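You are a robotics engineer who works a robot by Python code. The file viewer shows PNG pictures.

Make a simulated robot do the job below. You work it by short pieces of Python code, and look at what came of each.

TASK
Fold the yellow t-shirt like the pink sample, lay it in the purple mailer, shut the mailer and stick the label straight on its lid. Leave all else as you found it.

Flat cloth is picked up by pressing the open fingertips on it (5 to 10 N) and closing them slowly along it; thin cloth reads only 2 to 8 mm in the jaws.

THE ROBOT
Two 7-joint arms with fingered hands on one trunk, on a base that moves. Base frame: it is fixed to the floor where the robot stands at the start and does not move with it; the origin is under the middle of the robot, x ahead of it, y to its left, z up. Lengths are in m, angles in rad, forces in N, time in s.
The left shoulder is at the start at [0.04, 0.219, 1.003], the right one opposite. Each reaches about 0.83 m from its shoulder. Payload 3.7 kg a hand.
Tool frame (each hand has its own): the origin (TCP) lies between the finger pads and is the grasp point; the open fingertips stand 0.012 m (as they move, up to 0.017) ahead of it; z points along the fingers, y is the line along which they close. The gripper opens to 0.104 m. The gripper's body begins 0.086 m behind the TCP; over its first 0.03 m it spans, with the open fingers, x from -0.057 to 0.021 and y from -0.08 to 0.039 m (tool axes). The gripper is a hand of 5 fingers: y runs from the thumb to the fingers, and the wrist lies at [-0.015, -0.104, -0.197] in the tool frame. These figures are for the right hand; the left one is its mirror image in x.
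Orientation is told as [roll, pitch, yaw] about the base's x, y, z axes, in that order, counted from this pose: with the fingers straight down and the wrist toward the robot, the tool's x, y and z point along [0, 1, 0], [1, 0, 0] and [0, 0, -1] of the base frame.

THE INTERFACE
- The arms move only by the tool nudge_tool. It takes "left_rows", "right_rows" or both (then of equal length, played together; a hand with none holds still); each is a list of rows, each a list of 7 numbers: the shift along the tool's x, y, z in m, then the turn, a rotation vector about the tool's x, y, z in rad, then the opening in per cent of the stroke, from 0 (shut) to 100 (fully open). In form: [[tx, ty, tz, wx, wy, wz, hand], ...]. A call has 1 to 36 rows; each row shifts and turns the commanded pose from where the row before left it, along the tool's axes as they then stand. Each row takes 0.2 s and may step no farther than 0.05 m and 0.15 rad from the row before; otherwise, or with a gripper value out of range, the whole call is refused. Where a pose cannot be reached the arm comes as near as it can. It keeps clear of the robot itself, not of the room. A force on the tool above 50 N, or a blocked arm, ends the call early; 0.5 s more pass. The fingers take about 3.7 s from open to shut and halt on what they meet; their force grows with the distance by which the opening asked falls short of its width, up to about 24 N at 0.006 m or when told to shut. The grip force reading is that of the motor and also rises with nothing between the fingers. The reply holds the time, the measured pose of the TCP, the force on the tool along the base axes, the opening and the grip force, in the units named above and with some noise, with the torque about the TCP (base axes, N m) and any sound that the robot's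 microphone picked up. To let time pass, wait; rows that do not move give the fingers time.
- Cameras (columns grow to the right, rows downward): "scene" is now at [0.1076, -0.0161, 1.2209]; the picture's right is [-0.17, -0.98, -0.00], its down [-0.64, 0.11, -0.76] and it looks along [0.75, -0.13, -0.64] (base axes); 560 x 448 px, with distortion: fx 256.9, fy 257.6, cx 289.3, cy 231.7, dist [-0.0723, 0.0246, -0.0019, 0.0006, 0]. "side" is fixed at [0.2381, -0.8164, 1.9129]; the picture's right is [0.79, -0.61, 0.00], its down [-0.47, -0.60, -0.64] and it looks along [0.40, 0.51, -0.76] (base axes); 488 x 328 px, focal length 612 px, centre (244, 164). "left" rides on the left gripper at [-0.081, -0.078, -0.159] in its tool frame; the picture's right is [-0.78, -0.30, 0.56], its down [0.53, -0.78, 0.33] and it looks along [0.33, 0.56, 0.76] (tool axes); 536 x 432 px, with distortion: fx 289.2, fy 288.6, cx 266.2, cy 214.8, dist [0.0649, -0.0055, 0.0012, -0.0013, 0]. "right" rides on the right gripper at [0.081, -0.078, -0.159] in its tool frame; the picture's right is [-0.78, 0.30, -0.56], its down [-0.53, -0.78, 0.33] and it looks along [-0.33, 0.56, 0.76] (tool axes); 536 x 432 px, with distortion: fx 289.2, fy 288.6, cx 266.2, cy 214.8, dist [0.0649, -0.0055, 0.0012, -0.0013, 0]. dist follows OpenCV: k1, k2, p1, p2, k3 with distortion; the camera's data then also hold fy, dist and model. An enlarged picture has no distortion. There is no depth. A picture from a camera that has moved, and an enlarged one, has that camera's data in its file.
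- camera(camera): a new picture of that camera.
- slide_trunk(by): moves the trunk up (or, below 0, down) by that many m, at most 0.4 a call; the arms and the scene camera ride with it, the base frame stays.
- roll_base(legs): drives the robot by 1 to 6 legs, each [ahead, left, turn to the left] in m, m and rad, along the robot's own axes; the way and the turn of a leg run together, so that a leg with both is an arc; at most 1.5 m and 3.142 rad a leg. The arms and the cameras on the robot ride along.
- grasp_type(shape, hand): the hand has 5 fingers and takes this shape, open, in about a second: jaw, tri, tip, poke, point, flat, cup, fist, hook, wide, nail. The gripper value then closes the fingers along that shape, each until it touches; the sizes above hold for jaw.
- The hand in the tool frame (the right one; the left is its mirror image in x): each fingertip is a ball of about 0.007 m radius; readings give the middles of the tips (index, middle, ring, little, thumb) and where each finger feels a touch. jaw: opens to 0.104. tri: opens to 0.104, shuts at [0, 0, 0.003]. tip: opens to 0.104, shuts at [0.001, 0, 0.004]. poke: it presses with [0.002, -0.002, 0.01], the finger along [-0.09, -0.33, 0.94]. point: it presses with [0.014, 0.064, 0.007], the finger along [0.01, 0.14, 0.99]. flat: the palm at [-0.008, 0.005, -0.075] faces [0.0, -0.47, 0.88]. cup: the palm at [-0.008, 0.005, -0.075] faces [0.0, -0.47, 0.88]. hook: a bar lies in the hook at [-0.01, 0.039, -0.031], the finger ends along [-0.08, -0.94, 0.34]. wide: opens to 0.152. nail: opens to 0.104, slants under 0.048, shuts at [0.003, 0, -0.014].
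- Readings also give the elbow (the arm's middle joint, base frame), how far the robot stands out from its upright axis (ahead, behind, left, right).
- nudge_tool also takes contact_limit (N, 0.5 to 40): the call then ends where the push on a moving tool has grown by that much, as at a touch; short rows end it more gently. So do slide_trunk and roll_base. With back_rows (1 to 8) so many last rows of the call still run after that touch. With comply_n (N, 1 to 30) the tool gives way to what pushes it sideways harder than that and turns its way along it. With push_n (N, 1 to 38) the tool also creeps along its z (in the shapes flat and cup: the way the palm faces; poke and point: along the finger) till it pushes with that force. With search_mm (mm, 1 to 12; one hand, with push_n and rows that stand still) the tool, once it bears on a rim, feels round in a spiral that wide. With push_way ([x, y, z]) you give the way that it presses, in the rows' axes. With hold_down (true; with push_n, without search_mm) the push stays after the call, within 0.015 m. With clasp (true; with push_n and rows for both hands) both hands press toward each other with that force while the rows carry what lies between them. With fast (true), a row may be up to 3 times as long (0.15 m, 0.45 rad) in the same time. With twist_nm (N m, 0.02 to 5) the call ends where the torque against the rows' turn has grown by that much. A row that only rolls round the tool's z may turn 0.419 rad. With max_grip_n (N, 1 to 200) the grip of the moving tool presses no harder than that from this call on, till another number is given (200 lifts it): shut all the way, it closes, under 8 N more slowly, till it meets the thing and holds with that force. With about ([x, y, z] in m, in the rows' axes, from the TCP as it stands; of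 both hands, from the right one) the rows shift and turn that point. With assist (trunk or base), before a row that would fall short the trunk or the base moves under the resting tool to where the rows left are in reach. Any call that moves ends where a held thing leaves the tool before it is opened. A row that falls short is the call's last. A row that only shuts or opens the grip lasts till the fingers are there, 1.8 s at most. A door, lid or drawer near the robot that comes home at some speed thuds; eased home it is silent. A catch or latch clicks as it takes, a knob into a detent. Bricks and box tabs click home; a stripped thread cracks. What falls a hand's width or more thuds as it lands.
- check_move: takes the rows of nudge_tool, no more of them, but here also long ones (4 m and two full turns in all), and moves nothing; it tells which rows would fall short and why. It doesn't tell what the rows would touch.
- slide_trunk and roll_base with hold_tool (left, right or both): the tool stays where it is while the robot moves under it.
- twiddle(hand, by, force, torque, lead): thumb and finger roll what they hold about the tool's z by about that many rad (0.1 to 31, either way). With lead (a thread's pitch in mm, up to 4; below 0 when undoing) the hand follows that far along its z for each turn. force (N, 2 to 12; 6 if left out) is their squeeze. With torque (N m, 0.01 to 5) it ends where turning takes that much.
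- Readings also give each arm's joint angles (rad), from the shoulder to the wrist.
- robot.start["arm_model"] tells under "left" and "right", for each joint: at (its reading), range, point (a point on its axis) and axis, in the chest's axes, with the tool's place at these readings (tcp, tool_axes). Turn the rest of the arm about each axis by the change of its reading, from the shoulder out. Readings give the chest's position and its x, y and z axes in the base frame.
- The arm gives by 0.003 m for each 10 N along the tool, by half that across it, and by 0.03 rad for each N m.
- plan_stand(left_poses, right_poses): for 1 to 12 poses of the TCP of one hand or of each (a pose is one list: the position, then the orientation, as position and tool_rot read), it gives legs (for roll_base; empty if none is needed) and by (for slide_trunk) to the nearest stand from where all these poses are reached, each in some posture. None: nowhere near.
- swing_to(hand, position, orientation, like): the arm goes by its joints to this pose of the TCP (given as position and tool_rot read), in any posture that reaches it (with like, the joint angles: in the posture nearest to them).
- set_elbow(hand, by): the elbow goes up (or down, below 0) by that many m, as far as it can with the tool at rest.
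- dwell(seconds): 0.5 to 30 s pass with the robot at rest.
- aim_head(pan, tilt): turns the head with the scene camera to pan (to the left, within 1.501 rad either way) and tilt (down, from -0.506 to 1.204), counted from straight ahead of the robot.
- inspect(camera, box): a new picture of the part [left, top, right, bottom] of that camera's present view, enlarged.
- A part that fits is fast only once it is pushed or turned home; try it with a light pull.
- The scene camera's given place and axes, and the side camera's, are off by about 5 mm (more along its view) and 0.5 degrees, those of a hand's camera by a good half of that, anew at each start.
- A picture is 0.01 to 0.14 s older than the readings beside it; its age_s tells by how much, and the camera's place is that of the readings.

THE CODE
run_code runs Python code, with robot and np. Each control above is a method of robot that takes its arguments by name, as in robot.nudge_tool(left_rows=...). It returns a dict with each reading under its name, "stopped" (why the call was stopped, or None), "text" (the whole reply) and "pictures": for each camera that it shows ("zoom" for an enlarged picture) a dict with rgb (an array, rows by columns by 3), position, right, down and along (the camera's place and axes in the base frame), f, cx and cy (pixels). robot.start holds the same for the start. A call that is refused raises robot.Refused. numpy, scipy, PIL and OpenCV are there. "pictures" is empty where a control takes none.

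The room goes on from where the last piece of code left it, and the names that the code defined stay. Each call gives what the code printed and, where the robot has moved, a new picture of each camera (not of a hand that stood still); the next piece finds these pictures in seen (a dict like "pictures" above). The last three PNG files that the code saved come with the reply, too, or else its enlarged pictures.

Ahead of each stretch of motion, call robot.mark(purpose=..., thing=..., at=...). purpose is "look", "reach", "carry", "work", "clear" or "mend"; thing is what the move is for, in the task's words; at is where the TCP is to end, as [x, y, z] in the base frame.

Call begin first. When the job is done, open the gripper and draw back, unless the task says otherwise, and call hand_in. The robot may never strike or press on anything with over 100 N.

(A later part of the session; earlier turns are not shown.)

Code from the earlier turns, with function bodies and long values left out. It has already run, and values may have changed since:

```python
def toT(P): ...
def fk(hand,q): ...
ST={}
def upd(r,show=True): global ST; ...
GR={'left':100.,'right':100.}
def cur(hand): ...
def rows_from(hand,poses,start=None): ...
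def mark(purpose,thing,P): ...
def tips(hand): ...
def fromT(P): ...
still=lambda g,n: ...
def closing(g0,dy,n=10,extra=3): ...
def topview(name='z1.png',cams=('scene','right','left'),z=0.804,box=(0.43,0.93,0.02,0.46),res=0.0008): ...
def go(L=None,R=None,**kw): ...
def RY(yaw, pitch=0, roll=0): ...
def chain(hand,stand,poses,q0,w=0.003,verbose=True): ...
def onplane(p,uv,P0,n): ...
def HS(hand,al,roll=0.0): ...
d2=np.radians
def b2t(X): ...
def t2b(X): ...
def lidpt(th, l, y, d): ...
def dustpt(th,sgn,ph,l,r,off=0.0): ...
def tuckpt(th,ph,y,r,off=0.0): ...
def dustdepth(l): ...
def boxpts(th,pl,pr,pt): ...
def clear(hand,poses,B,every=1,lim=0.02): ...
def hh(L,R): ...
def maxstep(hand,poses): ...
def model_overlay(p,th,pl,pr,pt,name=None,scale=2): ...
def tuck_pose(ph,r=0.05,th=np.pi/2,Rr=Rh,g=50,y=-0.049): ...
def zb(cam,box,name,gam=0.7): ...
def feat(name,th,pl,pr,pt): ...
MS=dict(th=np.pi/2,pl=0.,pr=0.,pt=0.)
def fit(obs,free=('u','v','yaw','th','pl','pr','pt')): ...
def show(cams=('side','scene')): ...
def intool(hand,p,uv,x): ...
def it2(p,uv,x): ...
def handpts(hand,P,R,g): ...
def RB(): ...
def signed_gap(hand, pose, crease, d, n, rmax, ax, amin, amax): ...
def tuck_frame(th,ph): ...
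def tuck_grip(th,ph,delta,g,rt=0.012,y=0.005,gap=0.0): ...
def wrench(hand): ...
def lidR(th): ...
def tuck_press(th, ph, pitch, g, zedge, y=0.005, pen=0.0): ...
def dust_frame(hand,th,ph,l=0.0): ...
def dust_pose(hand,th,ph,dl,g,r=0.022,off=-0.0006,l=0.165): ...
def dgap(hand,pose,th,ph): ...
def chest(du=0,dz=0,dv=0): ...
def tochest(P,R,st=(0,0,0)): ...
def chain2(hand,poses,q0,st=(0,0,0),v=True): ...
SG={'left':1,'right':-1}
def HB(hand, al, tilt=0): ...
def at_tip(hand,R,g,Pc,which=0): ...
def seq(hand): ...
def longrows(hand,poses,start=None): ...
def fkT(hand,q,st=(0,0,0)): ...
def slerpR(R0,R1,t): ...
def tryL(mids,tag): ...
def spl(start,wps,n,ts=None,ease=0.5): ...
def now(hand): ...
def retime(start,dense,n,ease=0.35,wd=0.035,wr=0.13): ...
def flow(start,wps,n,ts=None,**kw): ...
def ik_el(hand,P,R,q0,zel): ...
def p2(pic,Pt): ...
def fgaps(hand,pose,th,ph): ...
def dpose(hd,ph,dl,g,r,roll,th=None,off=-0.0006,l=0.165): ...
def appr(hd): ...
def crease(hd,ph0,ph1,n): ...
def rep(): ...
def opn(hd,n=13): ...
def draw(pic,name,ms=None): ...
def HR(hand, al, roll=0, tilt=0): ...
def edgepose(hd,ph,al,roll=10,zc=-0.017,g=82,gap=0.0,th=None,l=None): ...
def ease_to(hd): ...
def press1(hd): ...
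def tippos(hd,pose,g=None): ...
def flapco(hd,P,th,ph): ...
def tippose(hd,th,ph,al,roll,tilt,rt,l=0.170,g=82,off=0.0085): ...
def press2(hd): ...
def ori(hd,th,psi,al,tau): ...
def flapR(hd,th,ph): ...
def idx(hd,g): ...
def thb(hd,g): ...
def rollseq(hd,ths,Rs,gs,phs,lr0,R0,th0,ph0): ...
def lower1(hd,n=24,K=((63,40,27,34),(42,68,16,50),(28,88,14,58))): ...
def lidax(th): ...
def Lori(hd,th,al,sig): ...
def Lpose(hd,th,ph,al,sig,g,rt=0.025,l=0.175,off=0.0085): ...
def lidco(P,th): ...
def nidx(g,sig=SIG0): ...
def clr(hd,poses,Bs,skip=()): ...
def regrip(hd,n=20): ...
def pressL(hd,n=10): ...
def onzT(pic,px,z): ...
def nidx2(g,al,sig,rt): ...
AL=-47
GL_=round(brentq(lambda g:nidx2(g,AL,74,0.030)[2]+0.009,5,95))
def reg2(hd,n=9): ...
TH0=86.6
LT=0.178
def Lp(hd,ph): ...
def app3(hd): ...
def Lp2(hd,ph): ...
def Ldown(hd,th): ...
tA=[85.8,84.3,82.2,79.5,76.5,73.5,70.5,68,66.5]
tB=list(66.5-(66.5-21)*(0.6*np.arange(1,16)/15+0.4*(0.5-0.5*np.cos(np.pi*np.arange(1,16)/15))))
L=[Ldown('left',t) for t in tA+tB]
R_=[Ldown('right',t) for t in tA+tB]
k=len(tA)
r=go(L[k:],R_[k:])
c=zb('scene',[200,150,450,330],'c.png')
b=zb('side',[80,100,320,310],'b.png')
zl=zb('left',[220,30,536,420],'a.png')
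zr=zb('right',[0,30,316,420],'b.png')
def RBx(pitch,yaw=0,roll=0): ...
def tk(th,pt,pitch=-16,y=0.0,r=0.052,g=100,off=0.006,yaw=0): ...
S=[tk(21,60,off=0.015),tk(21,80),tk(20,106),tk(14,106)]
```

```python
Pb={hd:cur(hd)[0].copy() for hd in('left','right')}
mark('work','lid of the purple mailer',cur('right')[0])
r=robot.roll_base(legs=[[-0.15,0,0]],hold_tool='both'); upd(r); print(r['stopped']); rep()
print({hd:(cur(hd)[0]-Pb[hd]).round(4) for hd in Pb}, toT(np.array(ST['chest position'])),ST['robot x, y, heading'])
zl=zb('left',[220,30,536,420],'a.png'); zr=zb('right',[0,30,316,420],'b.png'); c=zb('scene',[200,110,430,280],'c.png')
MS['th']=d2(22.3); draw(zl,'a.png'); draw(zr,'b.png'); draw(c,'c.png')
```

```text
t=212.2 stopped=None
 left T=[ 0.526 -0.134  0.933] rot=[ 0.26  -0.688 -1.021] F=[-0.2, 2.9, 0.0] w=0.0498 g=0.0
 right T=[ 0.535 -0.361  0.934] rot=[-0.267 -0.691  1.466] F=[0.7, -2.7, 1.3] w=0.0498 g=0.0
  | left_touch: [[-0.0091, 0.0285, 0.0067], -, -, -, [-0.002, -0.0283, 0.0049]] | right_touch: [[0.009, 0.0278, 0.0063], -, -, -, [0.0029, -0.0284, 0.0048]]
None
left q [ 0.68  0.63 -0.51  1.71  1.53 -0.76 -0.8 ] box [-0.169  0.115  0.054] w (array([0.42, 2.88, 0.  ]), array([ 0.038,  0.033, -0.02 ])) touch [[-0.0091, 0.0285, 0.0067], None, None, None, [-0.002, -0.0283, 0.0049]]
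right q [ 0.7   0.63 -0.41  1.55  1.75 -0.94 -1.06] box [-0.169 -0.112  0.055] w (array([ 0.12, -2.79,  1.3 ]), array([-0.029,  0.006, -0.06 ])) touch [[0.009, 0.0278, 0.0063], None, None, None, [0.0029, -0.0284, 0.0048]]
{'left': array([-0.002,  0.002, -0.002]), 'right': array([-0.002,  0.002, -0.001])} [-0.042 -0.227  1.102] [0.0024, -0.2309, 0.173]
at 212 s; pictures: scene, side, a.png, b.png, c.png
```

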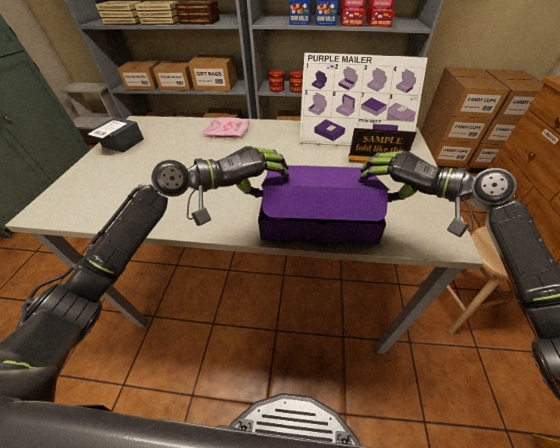

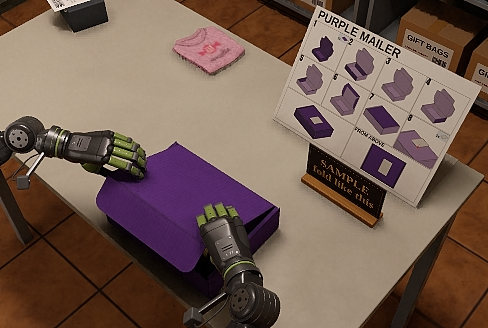

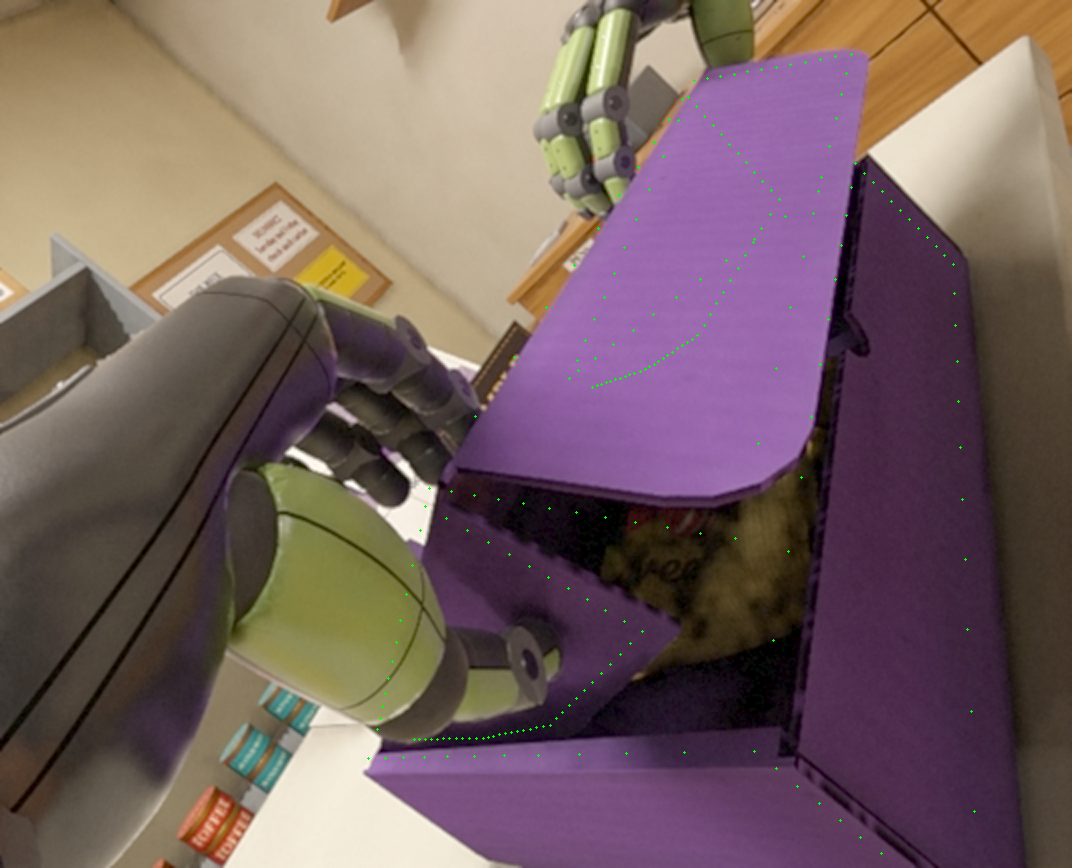

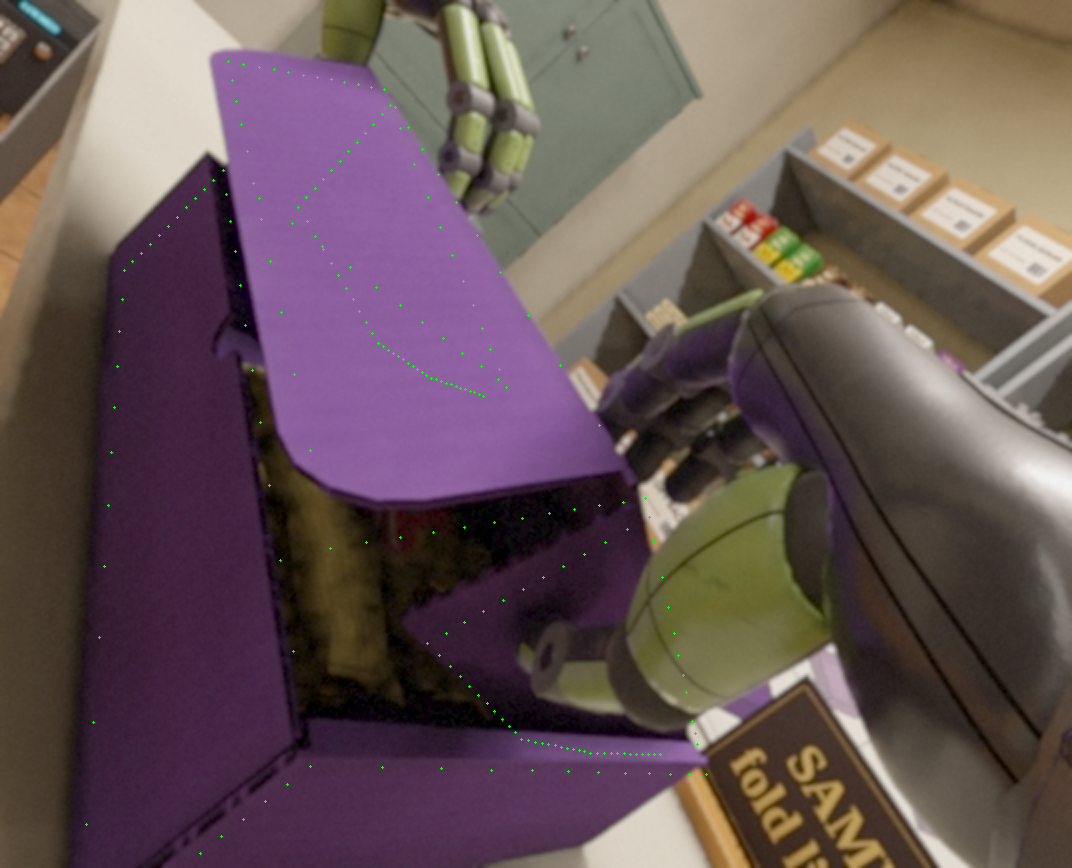

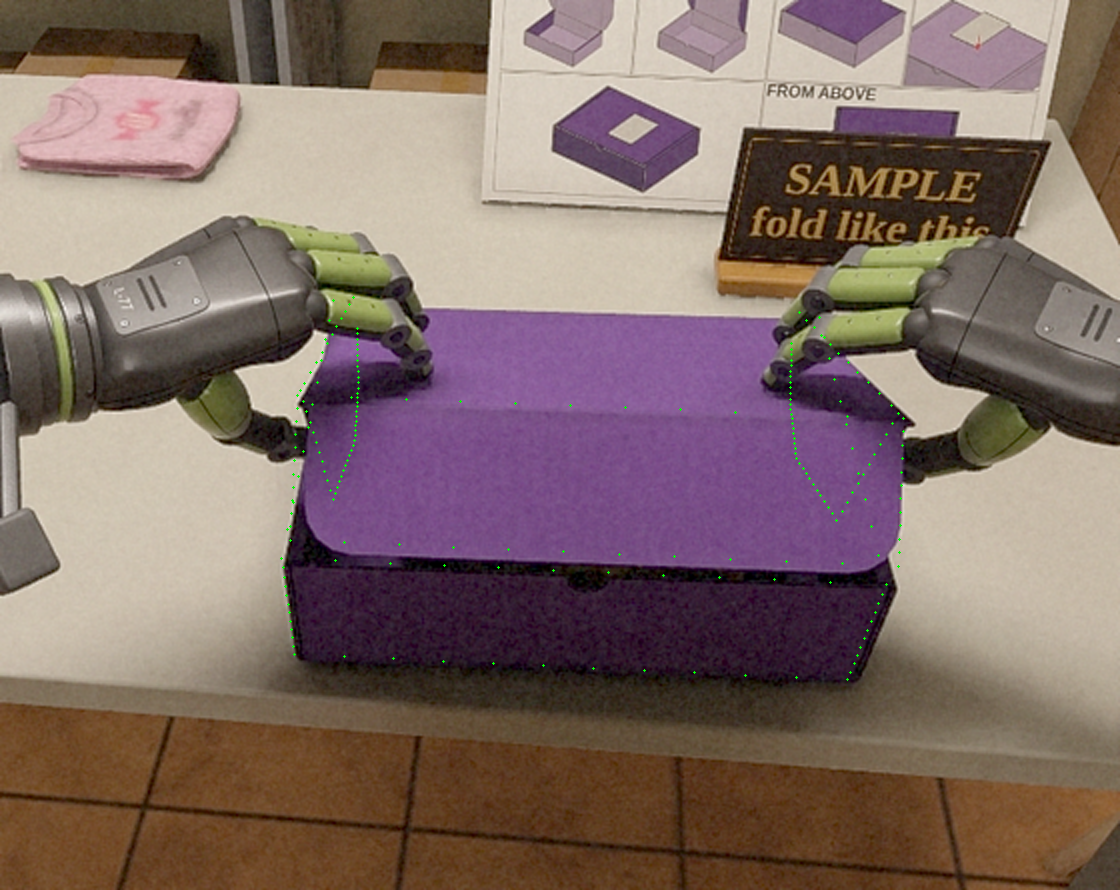

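```python
fit([(zl,'FLt',(797,760)),(zl,'FRt',(867,157)),(zl,'TL',(442,487)),(zr,'FRt',(297,748)),(zr,'FLt',(208,156)),(zr,'TR',(633,485))],free=('u','v','yaw','th'))
for hd,pic,px in(('left',zl,(797,760)),('right',zr,(297,748))):
    M=b2t(np.array([-0.222,SG[hd]*0.148,-0.003])); print(hd,(2*p2(pic,M)).round(0),px)
for hd in('left','right'):
    P,R=cur(hd); print(hd,'index',lidco(P+R@np.array(ST[hd+'_fingertips'][0]),np.degrees(MS['th'])))
Ra=RBx(-14,-62); print((RB().T@Ra).T.round(2))
def anch(th,l=0.06,y=0.035,h=0.0):
    lh,nh=lidax(th); nT=RB()@nh; nt=Ra.T@nT
    cand=[(np.array([-0.006,0.007,0.004]),0.007),(np.array([0.011,0.007,0.004]),0.007),(np.array([0.027,0.008,0.0]),0.007),(np.array([0,-0.008,0.003]),0.007)]
    t,rad=max(cand,key=lambda c_:c_[0]@nt)
    return (b2t(l*lh+np.array([0,y,0])-nh*(0.0015+0.008+h))-Ra@t,Ra,0),t,nt
th=np.degrees(MS['th']); A,t,nt=anch(th); print(t2b(A[0]),t,nt)
```

```text
u 0.6923 v -0.2376 yaw 3.0 | th 22.3 pl 100.0 pr 100.0 pt 61.0 {'FLt0': 1.5, 'FRt1': 1.5, 'TL2': 0.9, 'FRt3': 1.7, 'FLt4': 1.1, 'TR5': 0.8}
left [788. 760.] (797, 760)
right [289. 754.] (297, 748)
left index [ 0.171  0.083 -0.007]
right index [ 0.175 -0.087 -0.006]
[[ 0.88  0.47  0.  ]
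 [ 0.46 -0.86  0.24]
 [ 0.11 -0.21 -0.97]]
[-0.049  0.029  0.036] [ 0.    -0.008  0.003] [-0.334 -0.396  0.855]
at 212 s; pictures: none, as the robot has not moved
```

```python
th=np.degrees(MS['th']); MS['pl']=MS['pr']=d2(90); MS['pt']=d2(63); B=boxpts(**MS)
def openfix(hd,gs):
    P,R=cur(hd); C=P+R@idx(hd,GR[hd]); return [(C-R@idx(hd,g),R,g) for g in gs]
oL=openfix('left',[52,56,60,63]); oR=openfix('right',[52,56,60,63])
A=anch(th,h=0.008)[0]
P1,R1,_=oL[-1]
w=[(P1+RB()@np.array([0.004,0.016,0.03]),slerpR(R1,Ra,0.2),55),(b2t(np.array([-0.115,0.095,0.105])),slerpR(R1,Ra,0.62),25),(A[0]+RB()@np.array([-0.008,0.008,0.022]),slerpR(R1,Ra,0.95),3),A]
L=oL+flow(oL[-1],w,16,ts=[0.25,0.55,0.85,1.0],ease=0.4); R_=oR+[oR[-1]]*16
print(maxstep('left',L),[round(p[2]) for p in L]); clr('left',L[5:],B); clr('right',R_[3:4],B,skip=('index tip',)); hh(L,R_)
q,e=chain2('left',[('',p[0],p[1]) for p in L],ST['left_joint angles'],v=False); print(e,q[-1].round(2))
```

```text
(np.float64(0.018), np.float64(0.047)) [52, 56, 60, 63, 62, 60, 57, 52, 45, 39, 32, 25, 20, 15, 11, 8, 5, 3, 1, 0]
left {'lid': (0.0081, 'thumb tip', 3), 'Lflap': (0.0072, 'thumb tip', 3)}
right {'lid': (0.0063, 'middle tip', 0), 'Rflap': (0.0052, 'thumb tip', 0), 'tuck': (0.0224, 'index base', 0), 'walls': (0.0167, 'thumb tip', 0)}
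hand-hand (np.float64(0.128), 'index mid', 'ring tip')
1.290185676967953e-05 [ 1.32  0.12 -0.79  0.68  1.38 -1.09 -0.74]
at 212 s; pictures: none, as the robot has not moved
```

```python
mark('reach','lid of the purple mailer',anch(th)[0][0])
r=go(L,R_); rep()
if r is not None and not ST['stopped']:
    D=[anch(th,h=h_)[0] for h_ in(0.005,0.002,-0.001,-0.003,-0.005)]
    r=go(D,None,contact_limit=1.5); rep()
    P,R=cur('left'); print(lidco(P+R@np.array(ST['left_fingertips'][4]),th))
zr=zb('right',[0,30,316,420],'b.png'); c=zb('scene',[200,110,430,280],'c.png'); draw(zr,'b.png'); draw(c,'c.png')
```

```text
t=217.3 stopped=None
 left T=[ 0.645 -0.211  0.923] rot=[ 0.004 -0.243 -0.855] F=[0.0, 0.1, 0.1] w=0.0000 g=2.3
 right T=[ 0.534 -0.367  0.929] rot=[-0.269 -0.693  1.466] F=[-0.1, -0.1, 1.1] w=0.0663 g=0.0
  | right_touch: [[0.0094, 0.0359, 0.0079], -, -, -, -] | left joints allow a turn about the tool's z of: [0.175, -2.094] | right joints allow a turn about the tool's z of: [2.618, -2.443]
left q [ 1.31  0.13 -0.78  0.71  1.36 -1.1  -0.72] box [-0.045  0.029  0.044] w (array([0.02, 0.1 , 0.1 ]), array([0., 0., 0.])) touch None
right q [ 0.68  0.63 -0.4   1.56  1.76 -0.95 -1.08] box [-0.165 -0.121  0.05 ] w (array([-0.12, -0.07,  1.1 ]), array([-0.022, -0.005, -0.08 ])) touch [[0.0094, 0.0359, 0.0079], None, None, None, None]
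t=219.0 stopped=stopped in row 5 (left hand): the force on the tool changed by as much as was asked; the commanded pose now lies on the row's line, as far along as the tool got
 left T=[ 0.642 -0.212  0.913] rot=[-0.002 -0.248 -0.856] F=[-0.1, 0.1, -0.1] w=0.0000 g=24.1
 right T=[ 0.533 -0.367  0.929] rot=[-0.269 -0.693  1.466] F=[-0.2, 0.1, 0.8] w=0.0670 g=0.0
  | right_touch: [[0.0096, 0.0363, 0.0071], -, -, -, -] | left joints allow a turn about the tool's z of: [0.175, -2.094] | stopped in row 5 (left hand): the force on the tool changed by as much as was asked; the commanded pose now lies on the row's line, as far along as the tool got
left q [ 1.28  0.14 -0.78  0.75  1.36 -1.09 -0.71] box [-0.049  0.029  0.034] w (array([-0.07,  0.12, -0.1 ]), array([-0.022, -0.005,  0.   ])) touch None
right q [ 0.68  0.63 -0.4   1.56  1.76 -0.95 -1.08] box [-0.165 -0.121  0.05 ] w (array([-0.17,  0.14,  0.8 ]), array([-0.019,  0.004, -0.06 ])) touch [[0.0096, 0.0363, 0.0071], None, None, None, None]
[ 0.058  0.03  -0.013]
at 219 s; pictures: scene, right, left, side, b.png, c.png
```

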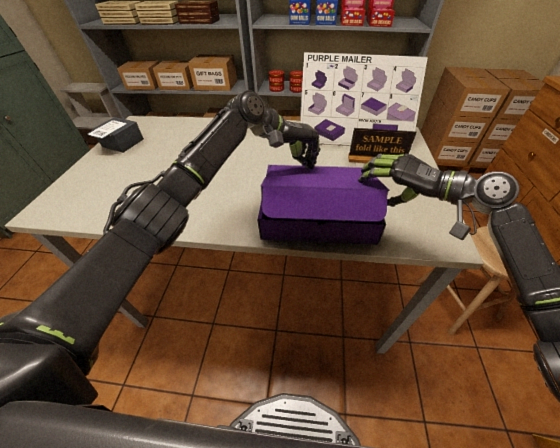

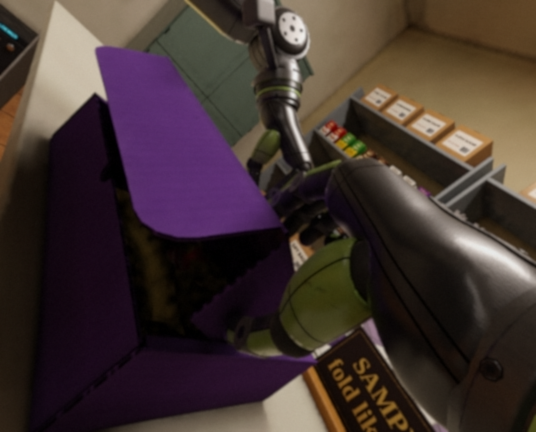

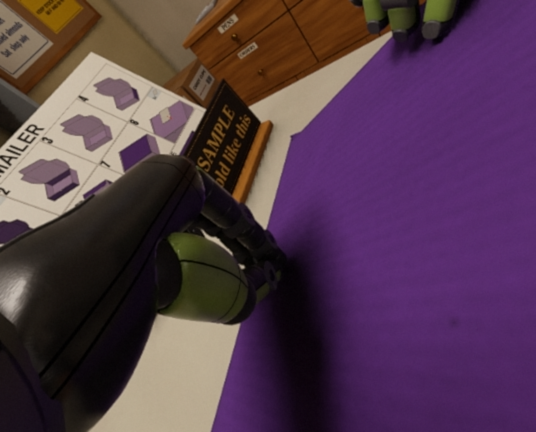

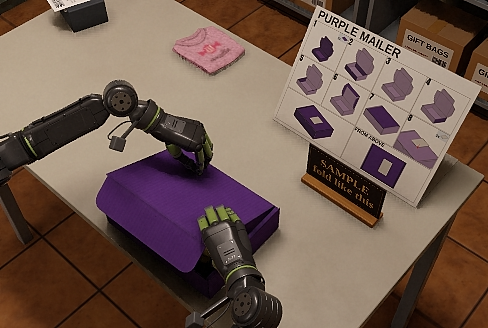

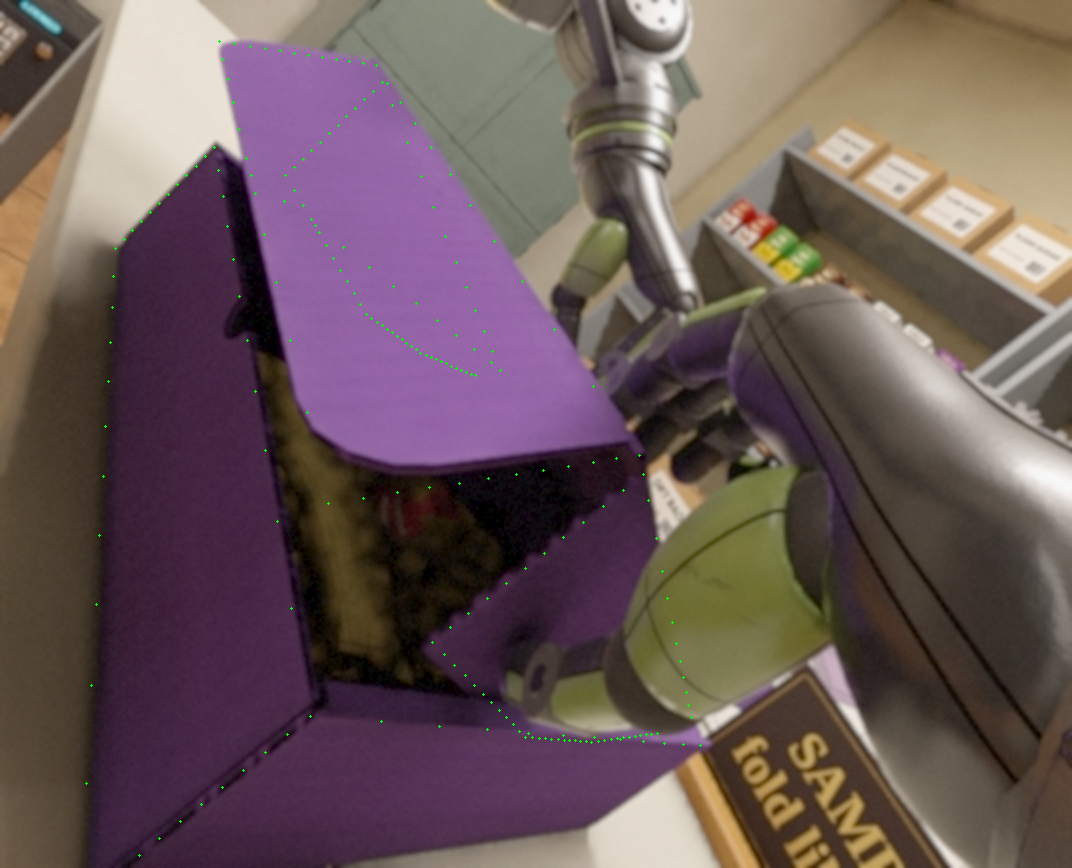

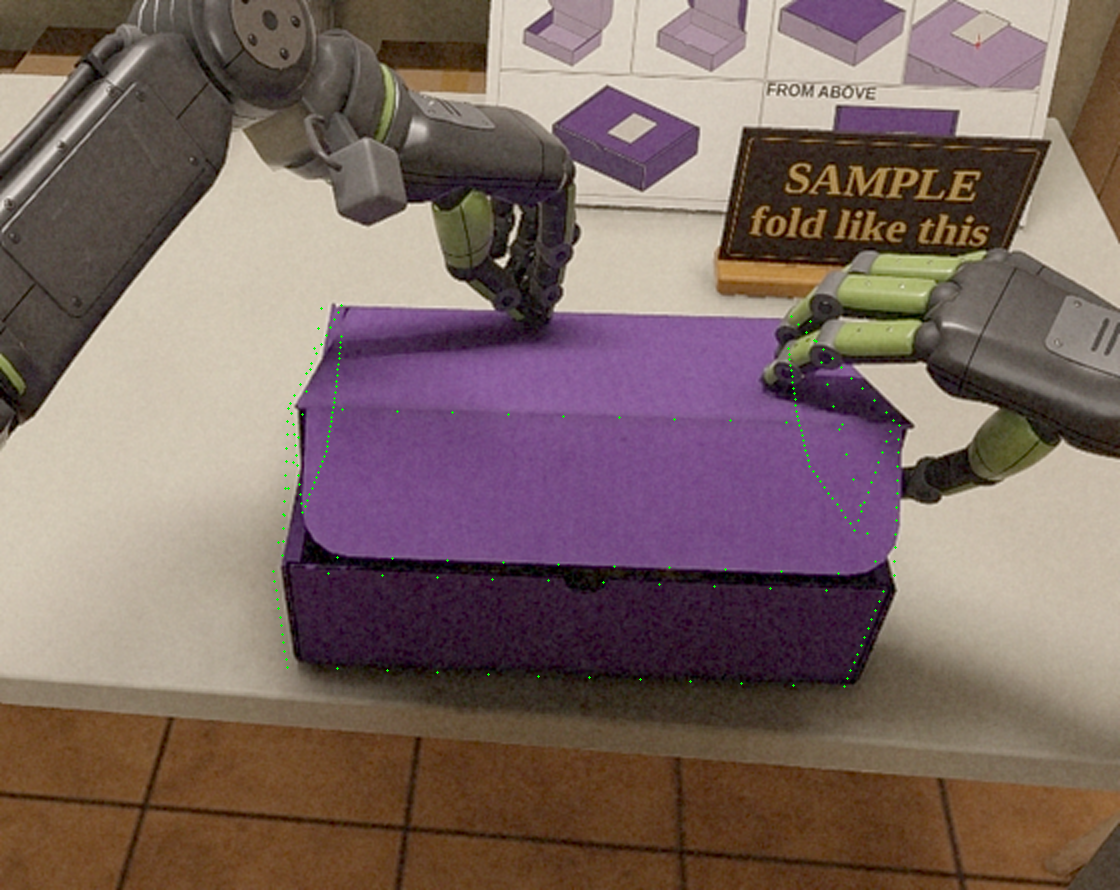

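```python
P,R=cur('left'); nT=RB()@lidax(th)[1]
mark('work','lid of the purple mailer',P+nT*0.003)
r=go([(P+nT*s,R,0) for s in(0.001,0.002,0.003,0.003,0.003)],None); rep()
P,R=cur('left'); print(lidco(P+R@np.array(ST['left_fingertips'][4]),th))
zr=zb('right',[0,30,316,420],'b.png'); draw(zr,'b.png')
```

```text
t=220.5 stopped=None
 left T=[ 0.64  -0.211  0.911] rot=[-0.002 -0.248 -0.856] F=[0.1, 0.2, 0.1] w=0.0000 g=3.2
 right T=[ 0.533 -0.367  0.929] rot=[-0.269 -0.693  1.466] F=[-0.2, 0.7, 0.7] w=0.0657 g=0.0
  | left_mean force: [0.43, 0.07, 0.5] | right_mean force: [-0.09, 0.65, 0.59] | right_touch: [[0.0097, 0.0348, 0.0073], -, -, -, -] | left joints allow a turn about the tool's z of: [0.175, -2.094]
left q [ 1.27  0.15 -0.78  0.76  1.36 -1.09 -0.71] box [-0.05   0.029  0.032] w (array([0.14, 0.17, 0.1 ]), array([-0.007,  0.012, -0.01 ])) touch None
right q [ 0.68  0.63 -0.4   1.56  1.76 -0.95 -1.08] box [-0.166 -0.121  0.05 ] w (array([-0.04,  0.73,  0.7 ]), array([-0.058,  0.013, -0.04 ])) touch [[0.0097, 0.0348, 0.0073], None, None, None, None]
[ 0.059  0.031 -0.013]
at 220 s; pictures: scene, side, b.png
```

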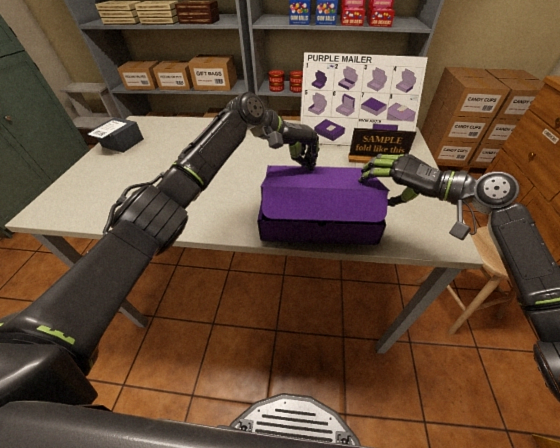

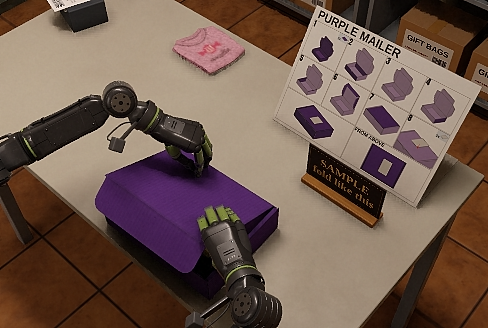

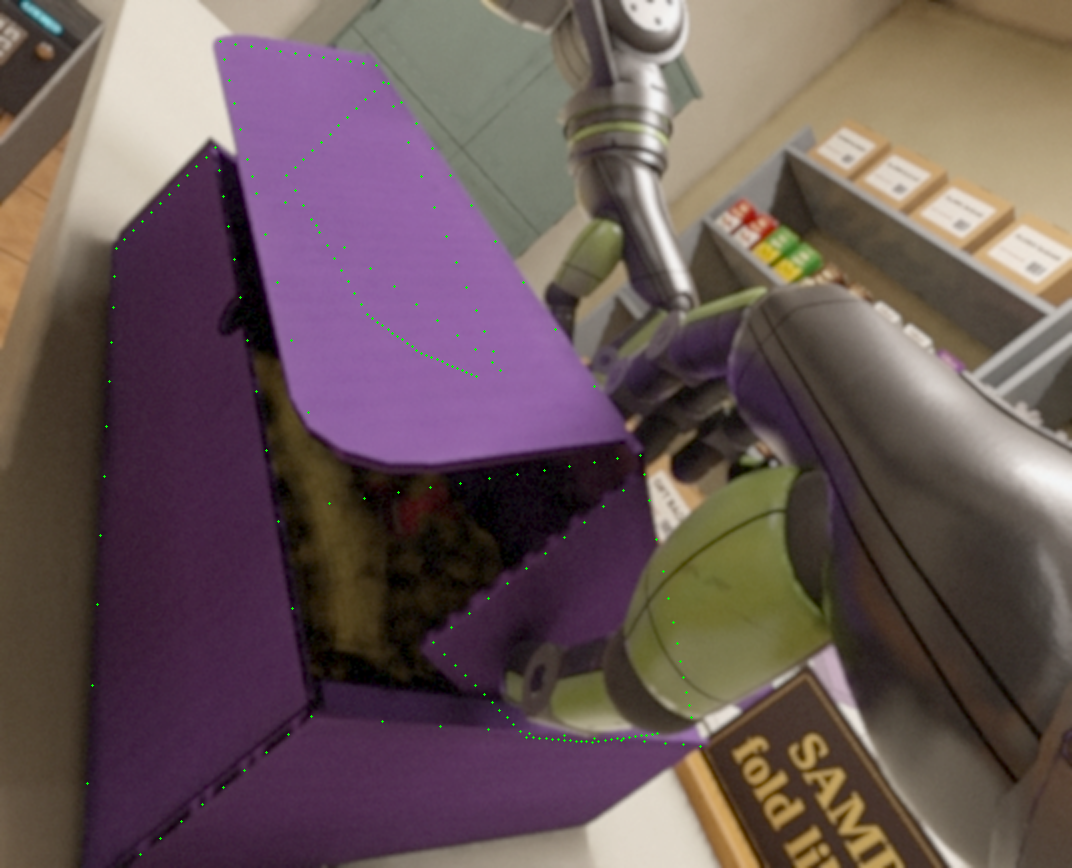

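```python
print(ST['left_fingertips'],ST.get('left_touch'),ST['left_gripper_width'],ST['left_grasp_force'])
P,R=cur('left'); print([lidco(P+R@np.array(t),th).round(4) for t in ST['left_fingertips']])
z1=zb('left',[200,190,340,320],'a.png'); z2=zb('side',[160,125,240,190],'b.png')
```

```text
[[-0.0078, 0.0036, 0.0038], [0.012, 0.0022, 0.0031], [0.0279, 0.0035, -0.0002], [0.0415, 0.0051, -0.0127], [0.0011, -0.0011, -0.002]] None 0.0 3.2
[array([ 0.062,  0.022, -0.006]), array([ 0.047,  0.032, -0.013]), array([ 0.035,  0.039, -0.022]), array([ 0.029,  0.047, -0.038]), array([ 0.059,  0.031, -0.013])]
at 220 s; pictures: a.png, b.png
```

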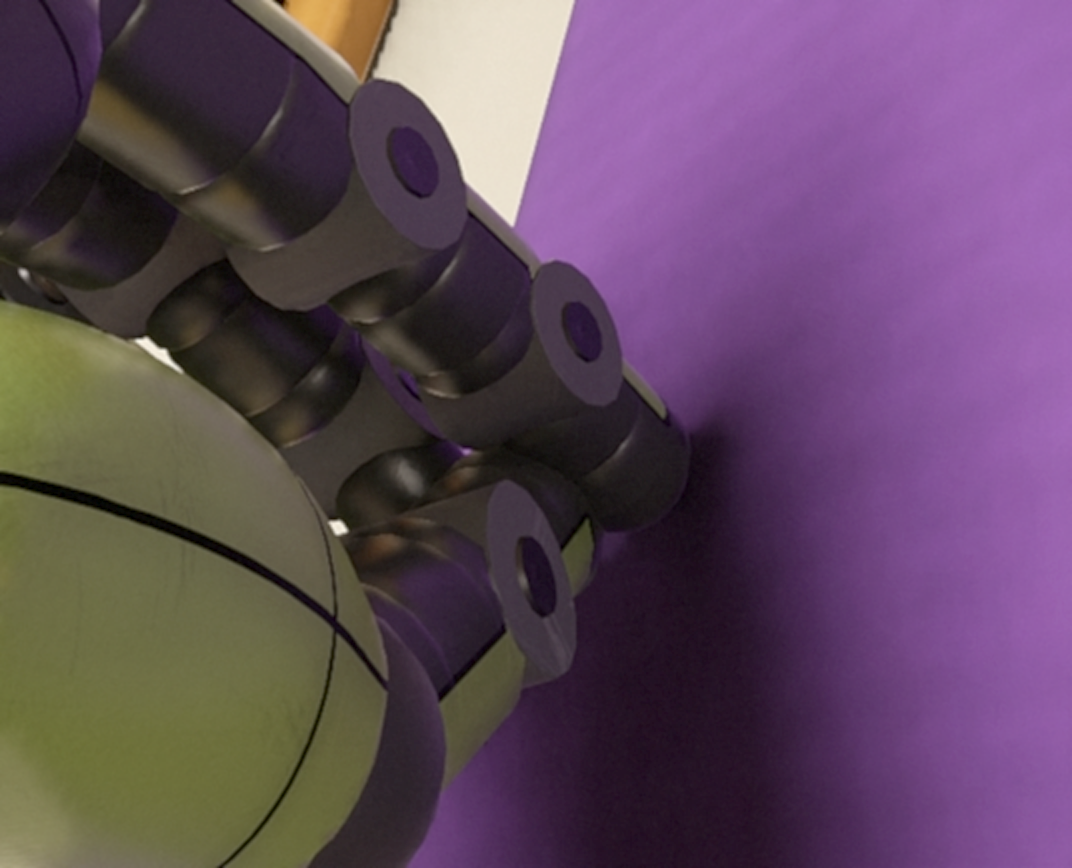

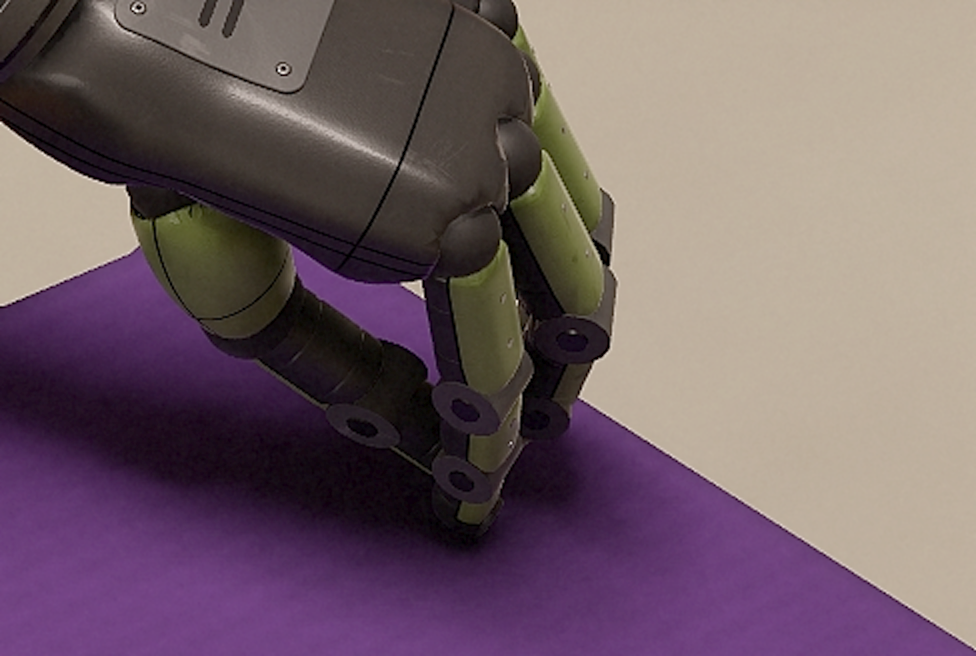

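```python
P,R=cur('left')
r=go([(P+nT*s,R,0) for s in(0.001,0.002,0.0025,0.0025,0.0025)],None); rep()
P,R=cur('left'); print([lidco(P+R@np.array(t),th).round(4) for t in ST['left_fingertips']],ST.get('left_mean force'),ST.get('right_mean force'))
zr=zb('right',[0,30,316,420],'b.png'); draw(zr,'b.png')
```

```text
t=222.0 stopped=None
 left T=[ 0.639 -0.211  0.908] rot=[-0.002 -0.248 -0.856] F=[0.4, 0.1, 0.2] w=0.0020 g=23.6
 right T=[ 0.533 -0.367  0.929] rot=[-0.269 -0.691  1.466] F=[-0.2, 0.6, 0.2] w=0.0657 g=0.1
  | left_mean force: [0.35, 0.31, 1.01] | left_touch: [[-0.0103, 0.0036, 0.0101], -, -, -, -] | right_mean force: [-0.24, 0.54, 0.14] | left joints allow a turn about the tool's z of: [0.175, -2.094]
left q [ 1.26  0.15 -0.78  0.77  1.36 -1.08 -0.7 ] box [-0.051  0.029  0.029] w (array([0.41, 0.01, 0.2 ]), array([-0.039,  0.009, -0.02 ])) touch [[-0.0103, 0.0036, 0.0101], None, None, None, None]
right q [ 0.68  0.63 -0.4   1.55  1.76 -0.95 -1.08] box [-0.166 -0.121  0.05 ] w (array([-0.06,  0.63,  0.2 ]), array([-0.068,  0.016, -0.04 ])) touch None
[array([ 0.062,  0.022, -0.003]), array([ 0.047,  0.032, -0.009]), array([ 0.035,  0.039, -0.019]), array([ 0.029,  0.047, -0.034]), array([ 0.06 ,  0.037, -0.007])] [0.35, 0.31, 1.01] [-0.24, 0.54, 0.14]
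at 222 s; pictures: scene, side, b.png
```

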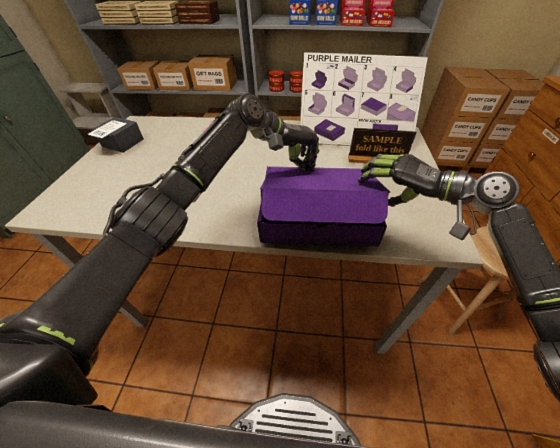

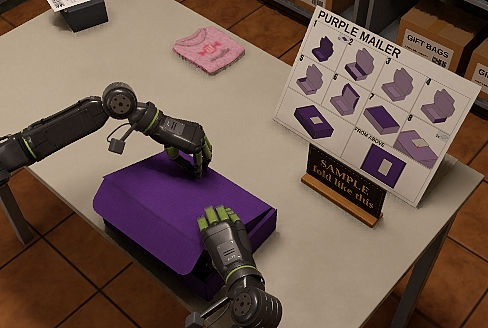

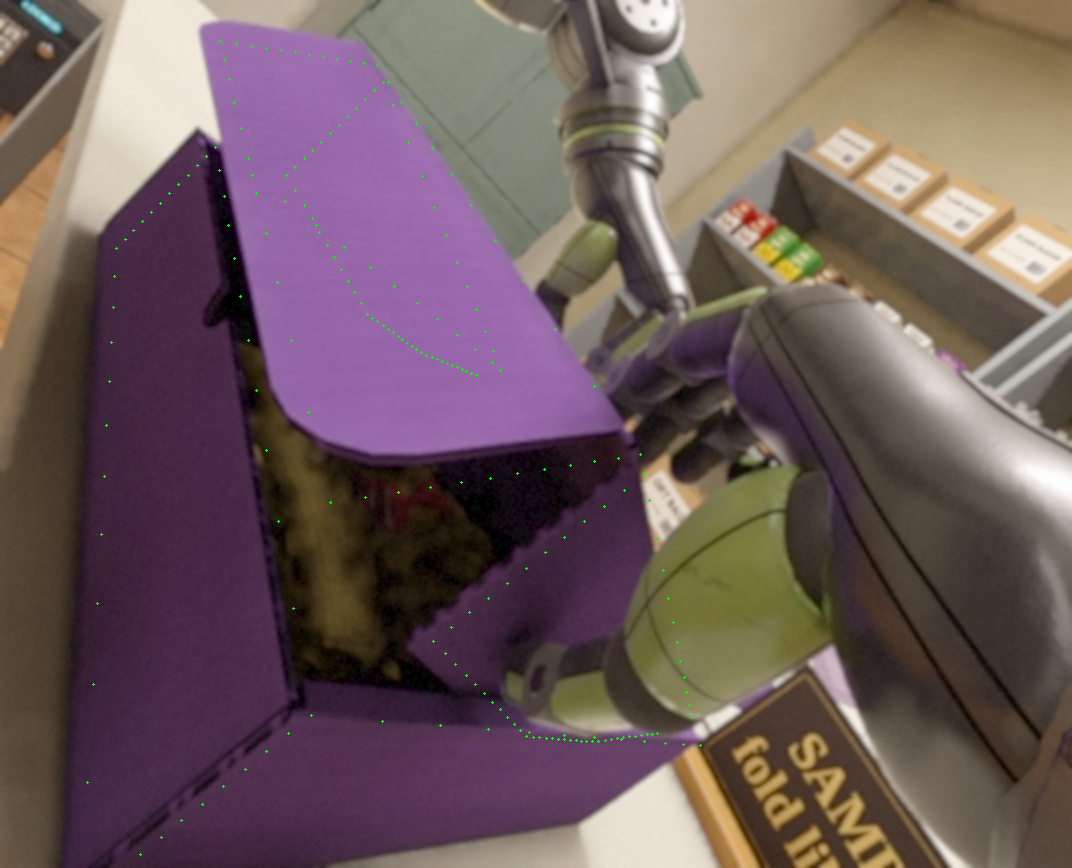

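```python
fit([(zr,'FRt',(298,705)),(zr,'FLt',(198,130)),(zr,'TR',(634,446)),(zr,'FLb',(99,236))],free=('u','v','yaw','th'))
th=np.degrees(MS['th']); P,R=cur('left'); print([lidco(P+R@np.array(t),th).round(4) for t in ST['left_fingertips']])
# tuck angle from its straight free edge in the right camera
for pt in(58,60,62,64,66):
    e=[2*p2(zr,tuckpt(MS['th'],d2(pt),y,0.066)) for y in(0.09,-0.09)]; print(pt,np.round(e))
draw(zr,'b.png')
```

```text
u 0.6864 v -0.2315 yaw 4.2 | th 22.4 pl 90.0 pr 90.0 pt 63.0 {'FRt0': 0.6, 'FLt1': 1.0, 'TR2': 0.9, 'FLb3': 0.5}
[array([ 0.056,  0.017, -0.006]), array([ 0.041,  0.026, -0.011]), array([ 0.029,  0.033, -0.021]), array([ 0.023,  0.041, -0.037]), array([ 0.054,  0.032, -0.009])]
58 [[210.  42.]
 [281. 315.]]
60 [[210.  48.]
 [280. 324.]]
62 [[211.  55.]
 [280. 333.]]
64 [[211.  61.]
 [280. 341.]]
66 [[212.  68.]
 [281. 350.]]
at 222 s; pictures: b.png
```

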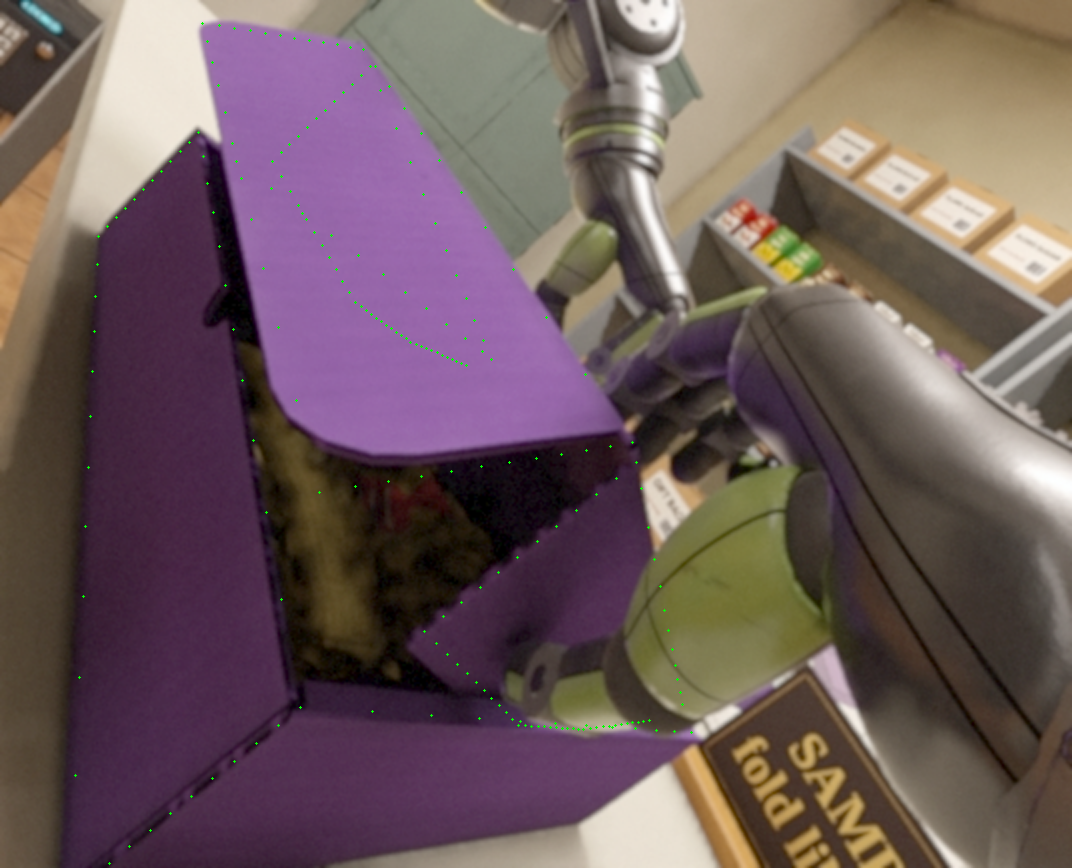

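```python
MS['pt']=d2(62); B=boxpts(**MS)
PIT=-24
def tk(th,pt,pitch=PIT,y=0.015,r=0.052,g=100,off=0.006,yaw=0):
    R=RBx(pitch,yaw); C=tuckpt(d2(th),d2(pt),y,r,off)
    return (C-R@thb('right',g),R,g)
pre=tk(th,62,r=0.056,off=0.018)
P0,R0=cur('right')
w=[(P0+RB()@np.array([-0.005,-0.014,0.04]),slerpR(R0,pre[1],0.12),70),(b2t(np.array([-0.205,-0.10,0.125])),slerpR(R0,pre[1],0.5),88),(pre[0]+RB()@np.array([-0.008,-0.025,0.022]),slerpR(R0,pre[1],0.9),100),pre]
R_=flow(now('right'),w,18,ts=[0.22,0.52,0.83,1.0],ease=0.45)
P,R=cur('left'); T0=P+R@np.array(ST['left_fingertips'][4]); lh,nh=lidax(th)
T1=b2t(0.057*lh+np.array([0,0.032,0])-0.0085*nh); print(t2b(T0),t2b(T1))
PLt=T1-R@thb('left',15)
L=[(P+(PLt-P)*s+np.array([0,0,h_]),R,g) for s,h_,g in((0.4,0.001,6),(0.8,0.002,11),(1,0.002,15),(1,0.001,15),(1,0,15))]; L+=[L[-1]]*13
print(maxstep('right',R_)); clr('right',R_[2:],B); hh(L,R_)
S=[tk(th,80),tk(21,95),tk(20,106),tk(16,106),tk(13,106)]
for p,(t,pt) in zip(S,[(th,80),(21,95),(20,106),(16,106),(13,106)]):
    print(t2b(p[0]),end=' '); clr('right',[p],boxpts(d2(t),d2(90),d2(90),d2(pt)),skip=('thumb tip',)); hh([L[-1]],[p])
r=robot.check_move(right_rows=rows_from('right',R_+S)); print(r['text'][:200])
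```

```text
[-0.047  0.032  0.029] [-0.049  0.032  0.03 ]
(np.float64(0.016), np.float64(0.091))
right {'lid': (0.0124, 'thumb tip', 3), 'Rflap': (0.0124, 'thumb tip', 3), 'tuck': (0.0096, 'thumb tip', 15)}
hand-hand (np.float64(0.031), 'camera', 'index base')
[-0.181  0.015  0.069] right {'lid': (0.0266, 'index tip', 0), 'tuck': (0.0154, 'thumb mid', 0)}
hand-hand (np.float64(0.03), 'camera', 'index base')
[-0.17   0.015  0.057] right {'lid': (0.022, 'thumb base', 0), 'tuck': (0.0119, 'thumb mid', 0)}
hand-hand (np.float64(0.032), 'camera', 'palm')
[-0.161  0.015  0.05 ] right {'lid': (0.0112, 'thumb base', 0), 'tuck': (0.0084, 'thumb mid', 0)}
hand-hand (np.float64(0.032), 'camera', 'palm')
[-0.162  0.015  0.035] right {'lid': (0.0077, 'thumb base', 0), 'tuck': (0.0057, 'thumb base', 0), 'walls': (0.0201, 'thumb mid', 0)}
hand-hand (np.float64(0.039), 'thumb mid', 'index tip')
[-0.162  0.015  0.024] right {'lid': (0.0051, 'thumb base', 0), 'tuck': (0.0032, 'thumb base', 0), 'walls': (0.0092, 'thumb mid', 0)}
hand-hand (np.float64(0.04), 'thumb mid', 'index tip')
every row is in reach
right fingertips at the last pose, as now bent (base frame): [[0.591, -0.119, 0.915], [0.595, -0.135, 0.915], [0.598, -0.152, 0.919], [0.597, -0.167, 0.93], [0.52, -0.142, 0.883]
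at 222 s; pictures: scene, side
```

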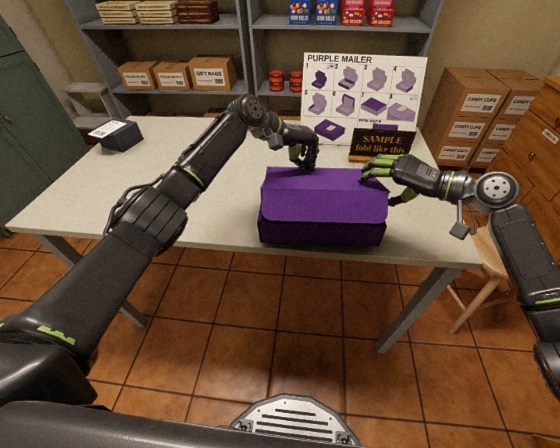

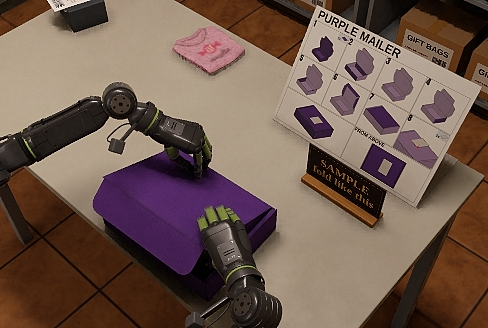

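```python
YT=0.002
pre=tk(th,62,r=0.056,off=0.018,y=YT)
w=[(P0+RB()@np.array([-0.005,-0.014,0.04]),slerpR(R0,pre[1],0.12),70),(b2t(np.array([-0.205,-0.105,0.125])),slerpR(R0,pre[1],0.5),88),(pre[0]+RB()@np.array([-0.008,-0.025,0.022]),slerpR(R0,pre[1],0.9),100),pre]
R_=flow(now('right'),w,18,ts=[0.22,0.52,0.83,1.0],ease=0.45); hh(L,R_)
mark('reach','tuck flap of the purple mailer',pre[0])
r=go(L,R_); rep(); print(ST['left_fingertips'][4])
zr=zb('right',[0,100,420,432],'a.png'); c=zb('scene',[220,110,430,270],'c.png'); b=zb('side',[70,120,310,320],'b.png'); draw(zr,'a.png'); draw(b,'b.png'); draw(c,'c.png')
```

```text
hand-hand (np.float64(0.043), 'camera', 'index base')
t=226.6 stopped=None
 left T=[ 0.642 -0.215  0.917] rot=[-0.004 -0.248 -0.856] F=[1.4, -0.6, 2.8] w=0.0158 g=0.0
 right T=[ 0.484 -0.244  0.968] rot=[-0.002 -0.42   0.252] F=[-1.2, 0.2, 0.6] w=0.0941 g=0.0
  | left_touch: [-, -, -, -, [-0.0036, -0.0181, 0.0116]] | right_touch: [-, -, -, -, [0.0008, -0.0577, 0.0079]] | left joints allow a turn about the tool's z of: [0.175, -2.094] | right joints allow a turn about the tool's z of: [0.524, -4.014]
left q [ 1.29  0.13 -0.78  0.73  1.36 -1.09 -0.71] box [-0.043  0.019  0.038] w (array([ 1.21, -0.93,  2.8 ]), array([ 0.012,  0.007, -0.02 ])) touch [None, None, None, None, [-0.0036, -0.0181, 0.0116]]
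right q [ 0.94  0.22 -0.88  2.03  0.08 -1.73  0.87] box [-0.203  0.002  0.089] w (array([-1.11,  0.49,  0.6 ]), array([-0.061,  0.046, -0.06 ])) touch [None, None, None, None, [0.0008, -0.0577, 0.0079]]
[0.0015, -0.0158, 0.0026]
at 229 s; pictures: scene, right, left, side, a.png, b.png, c.png
```

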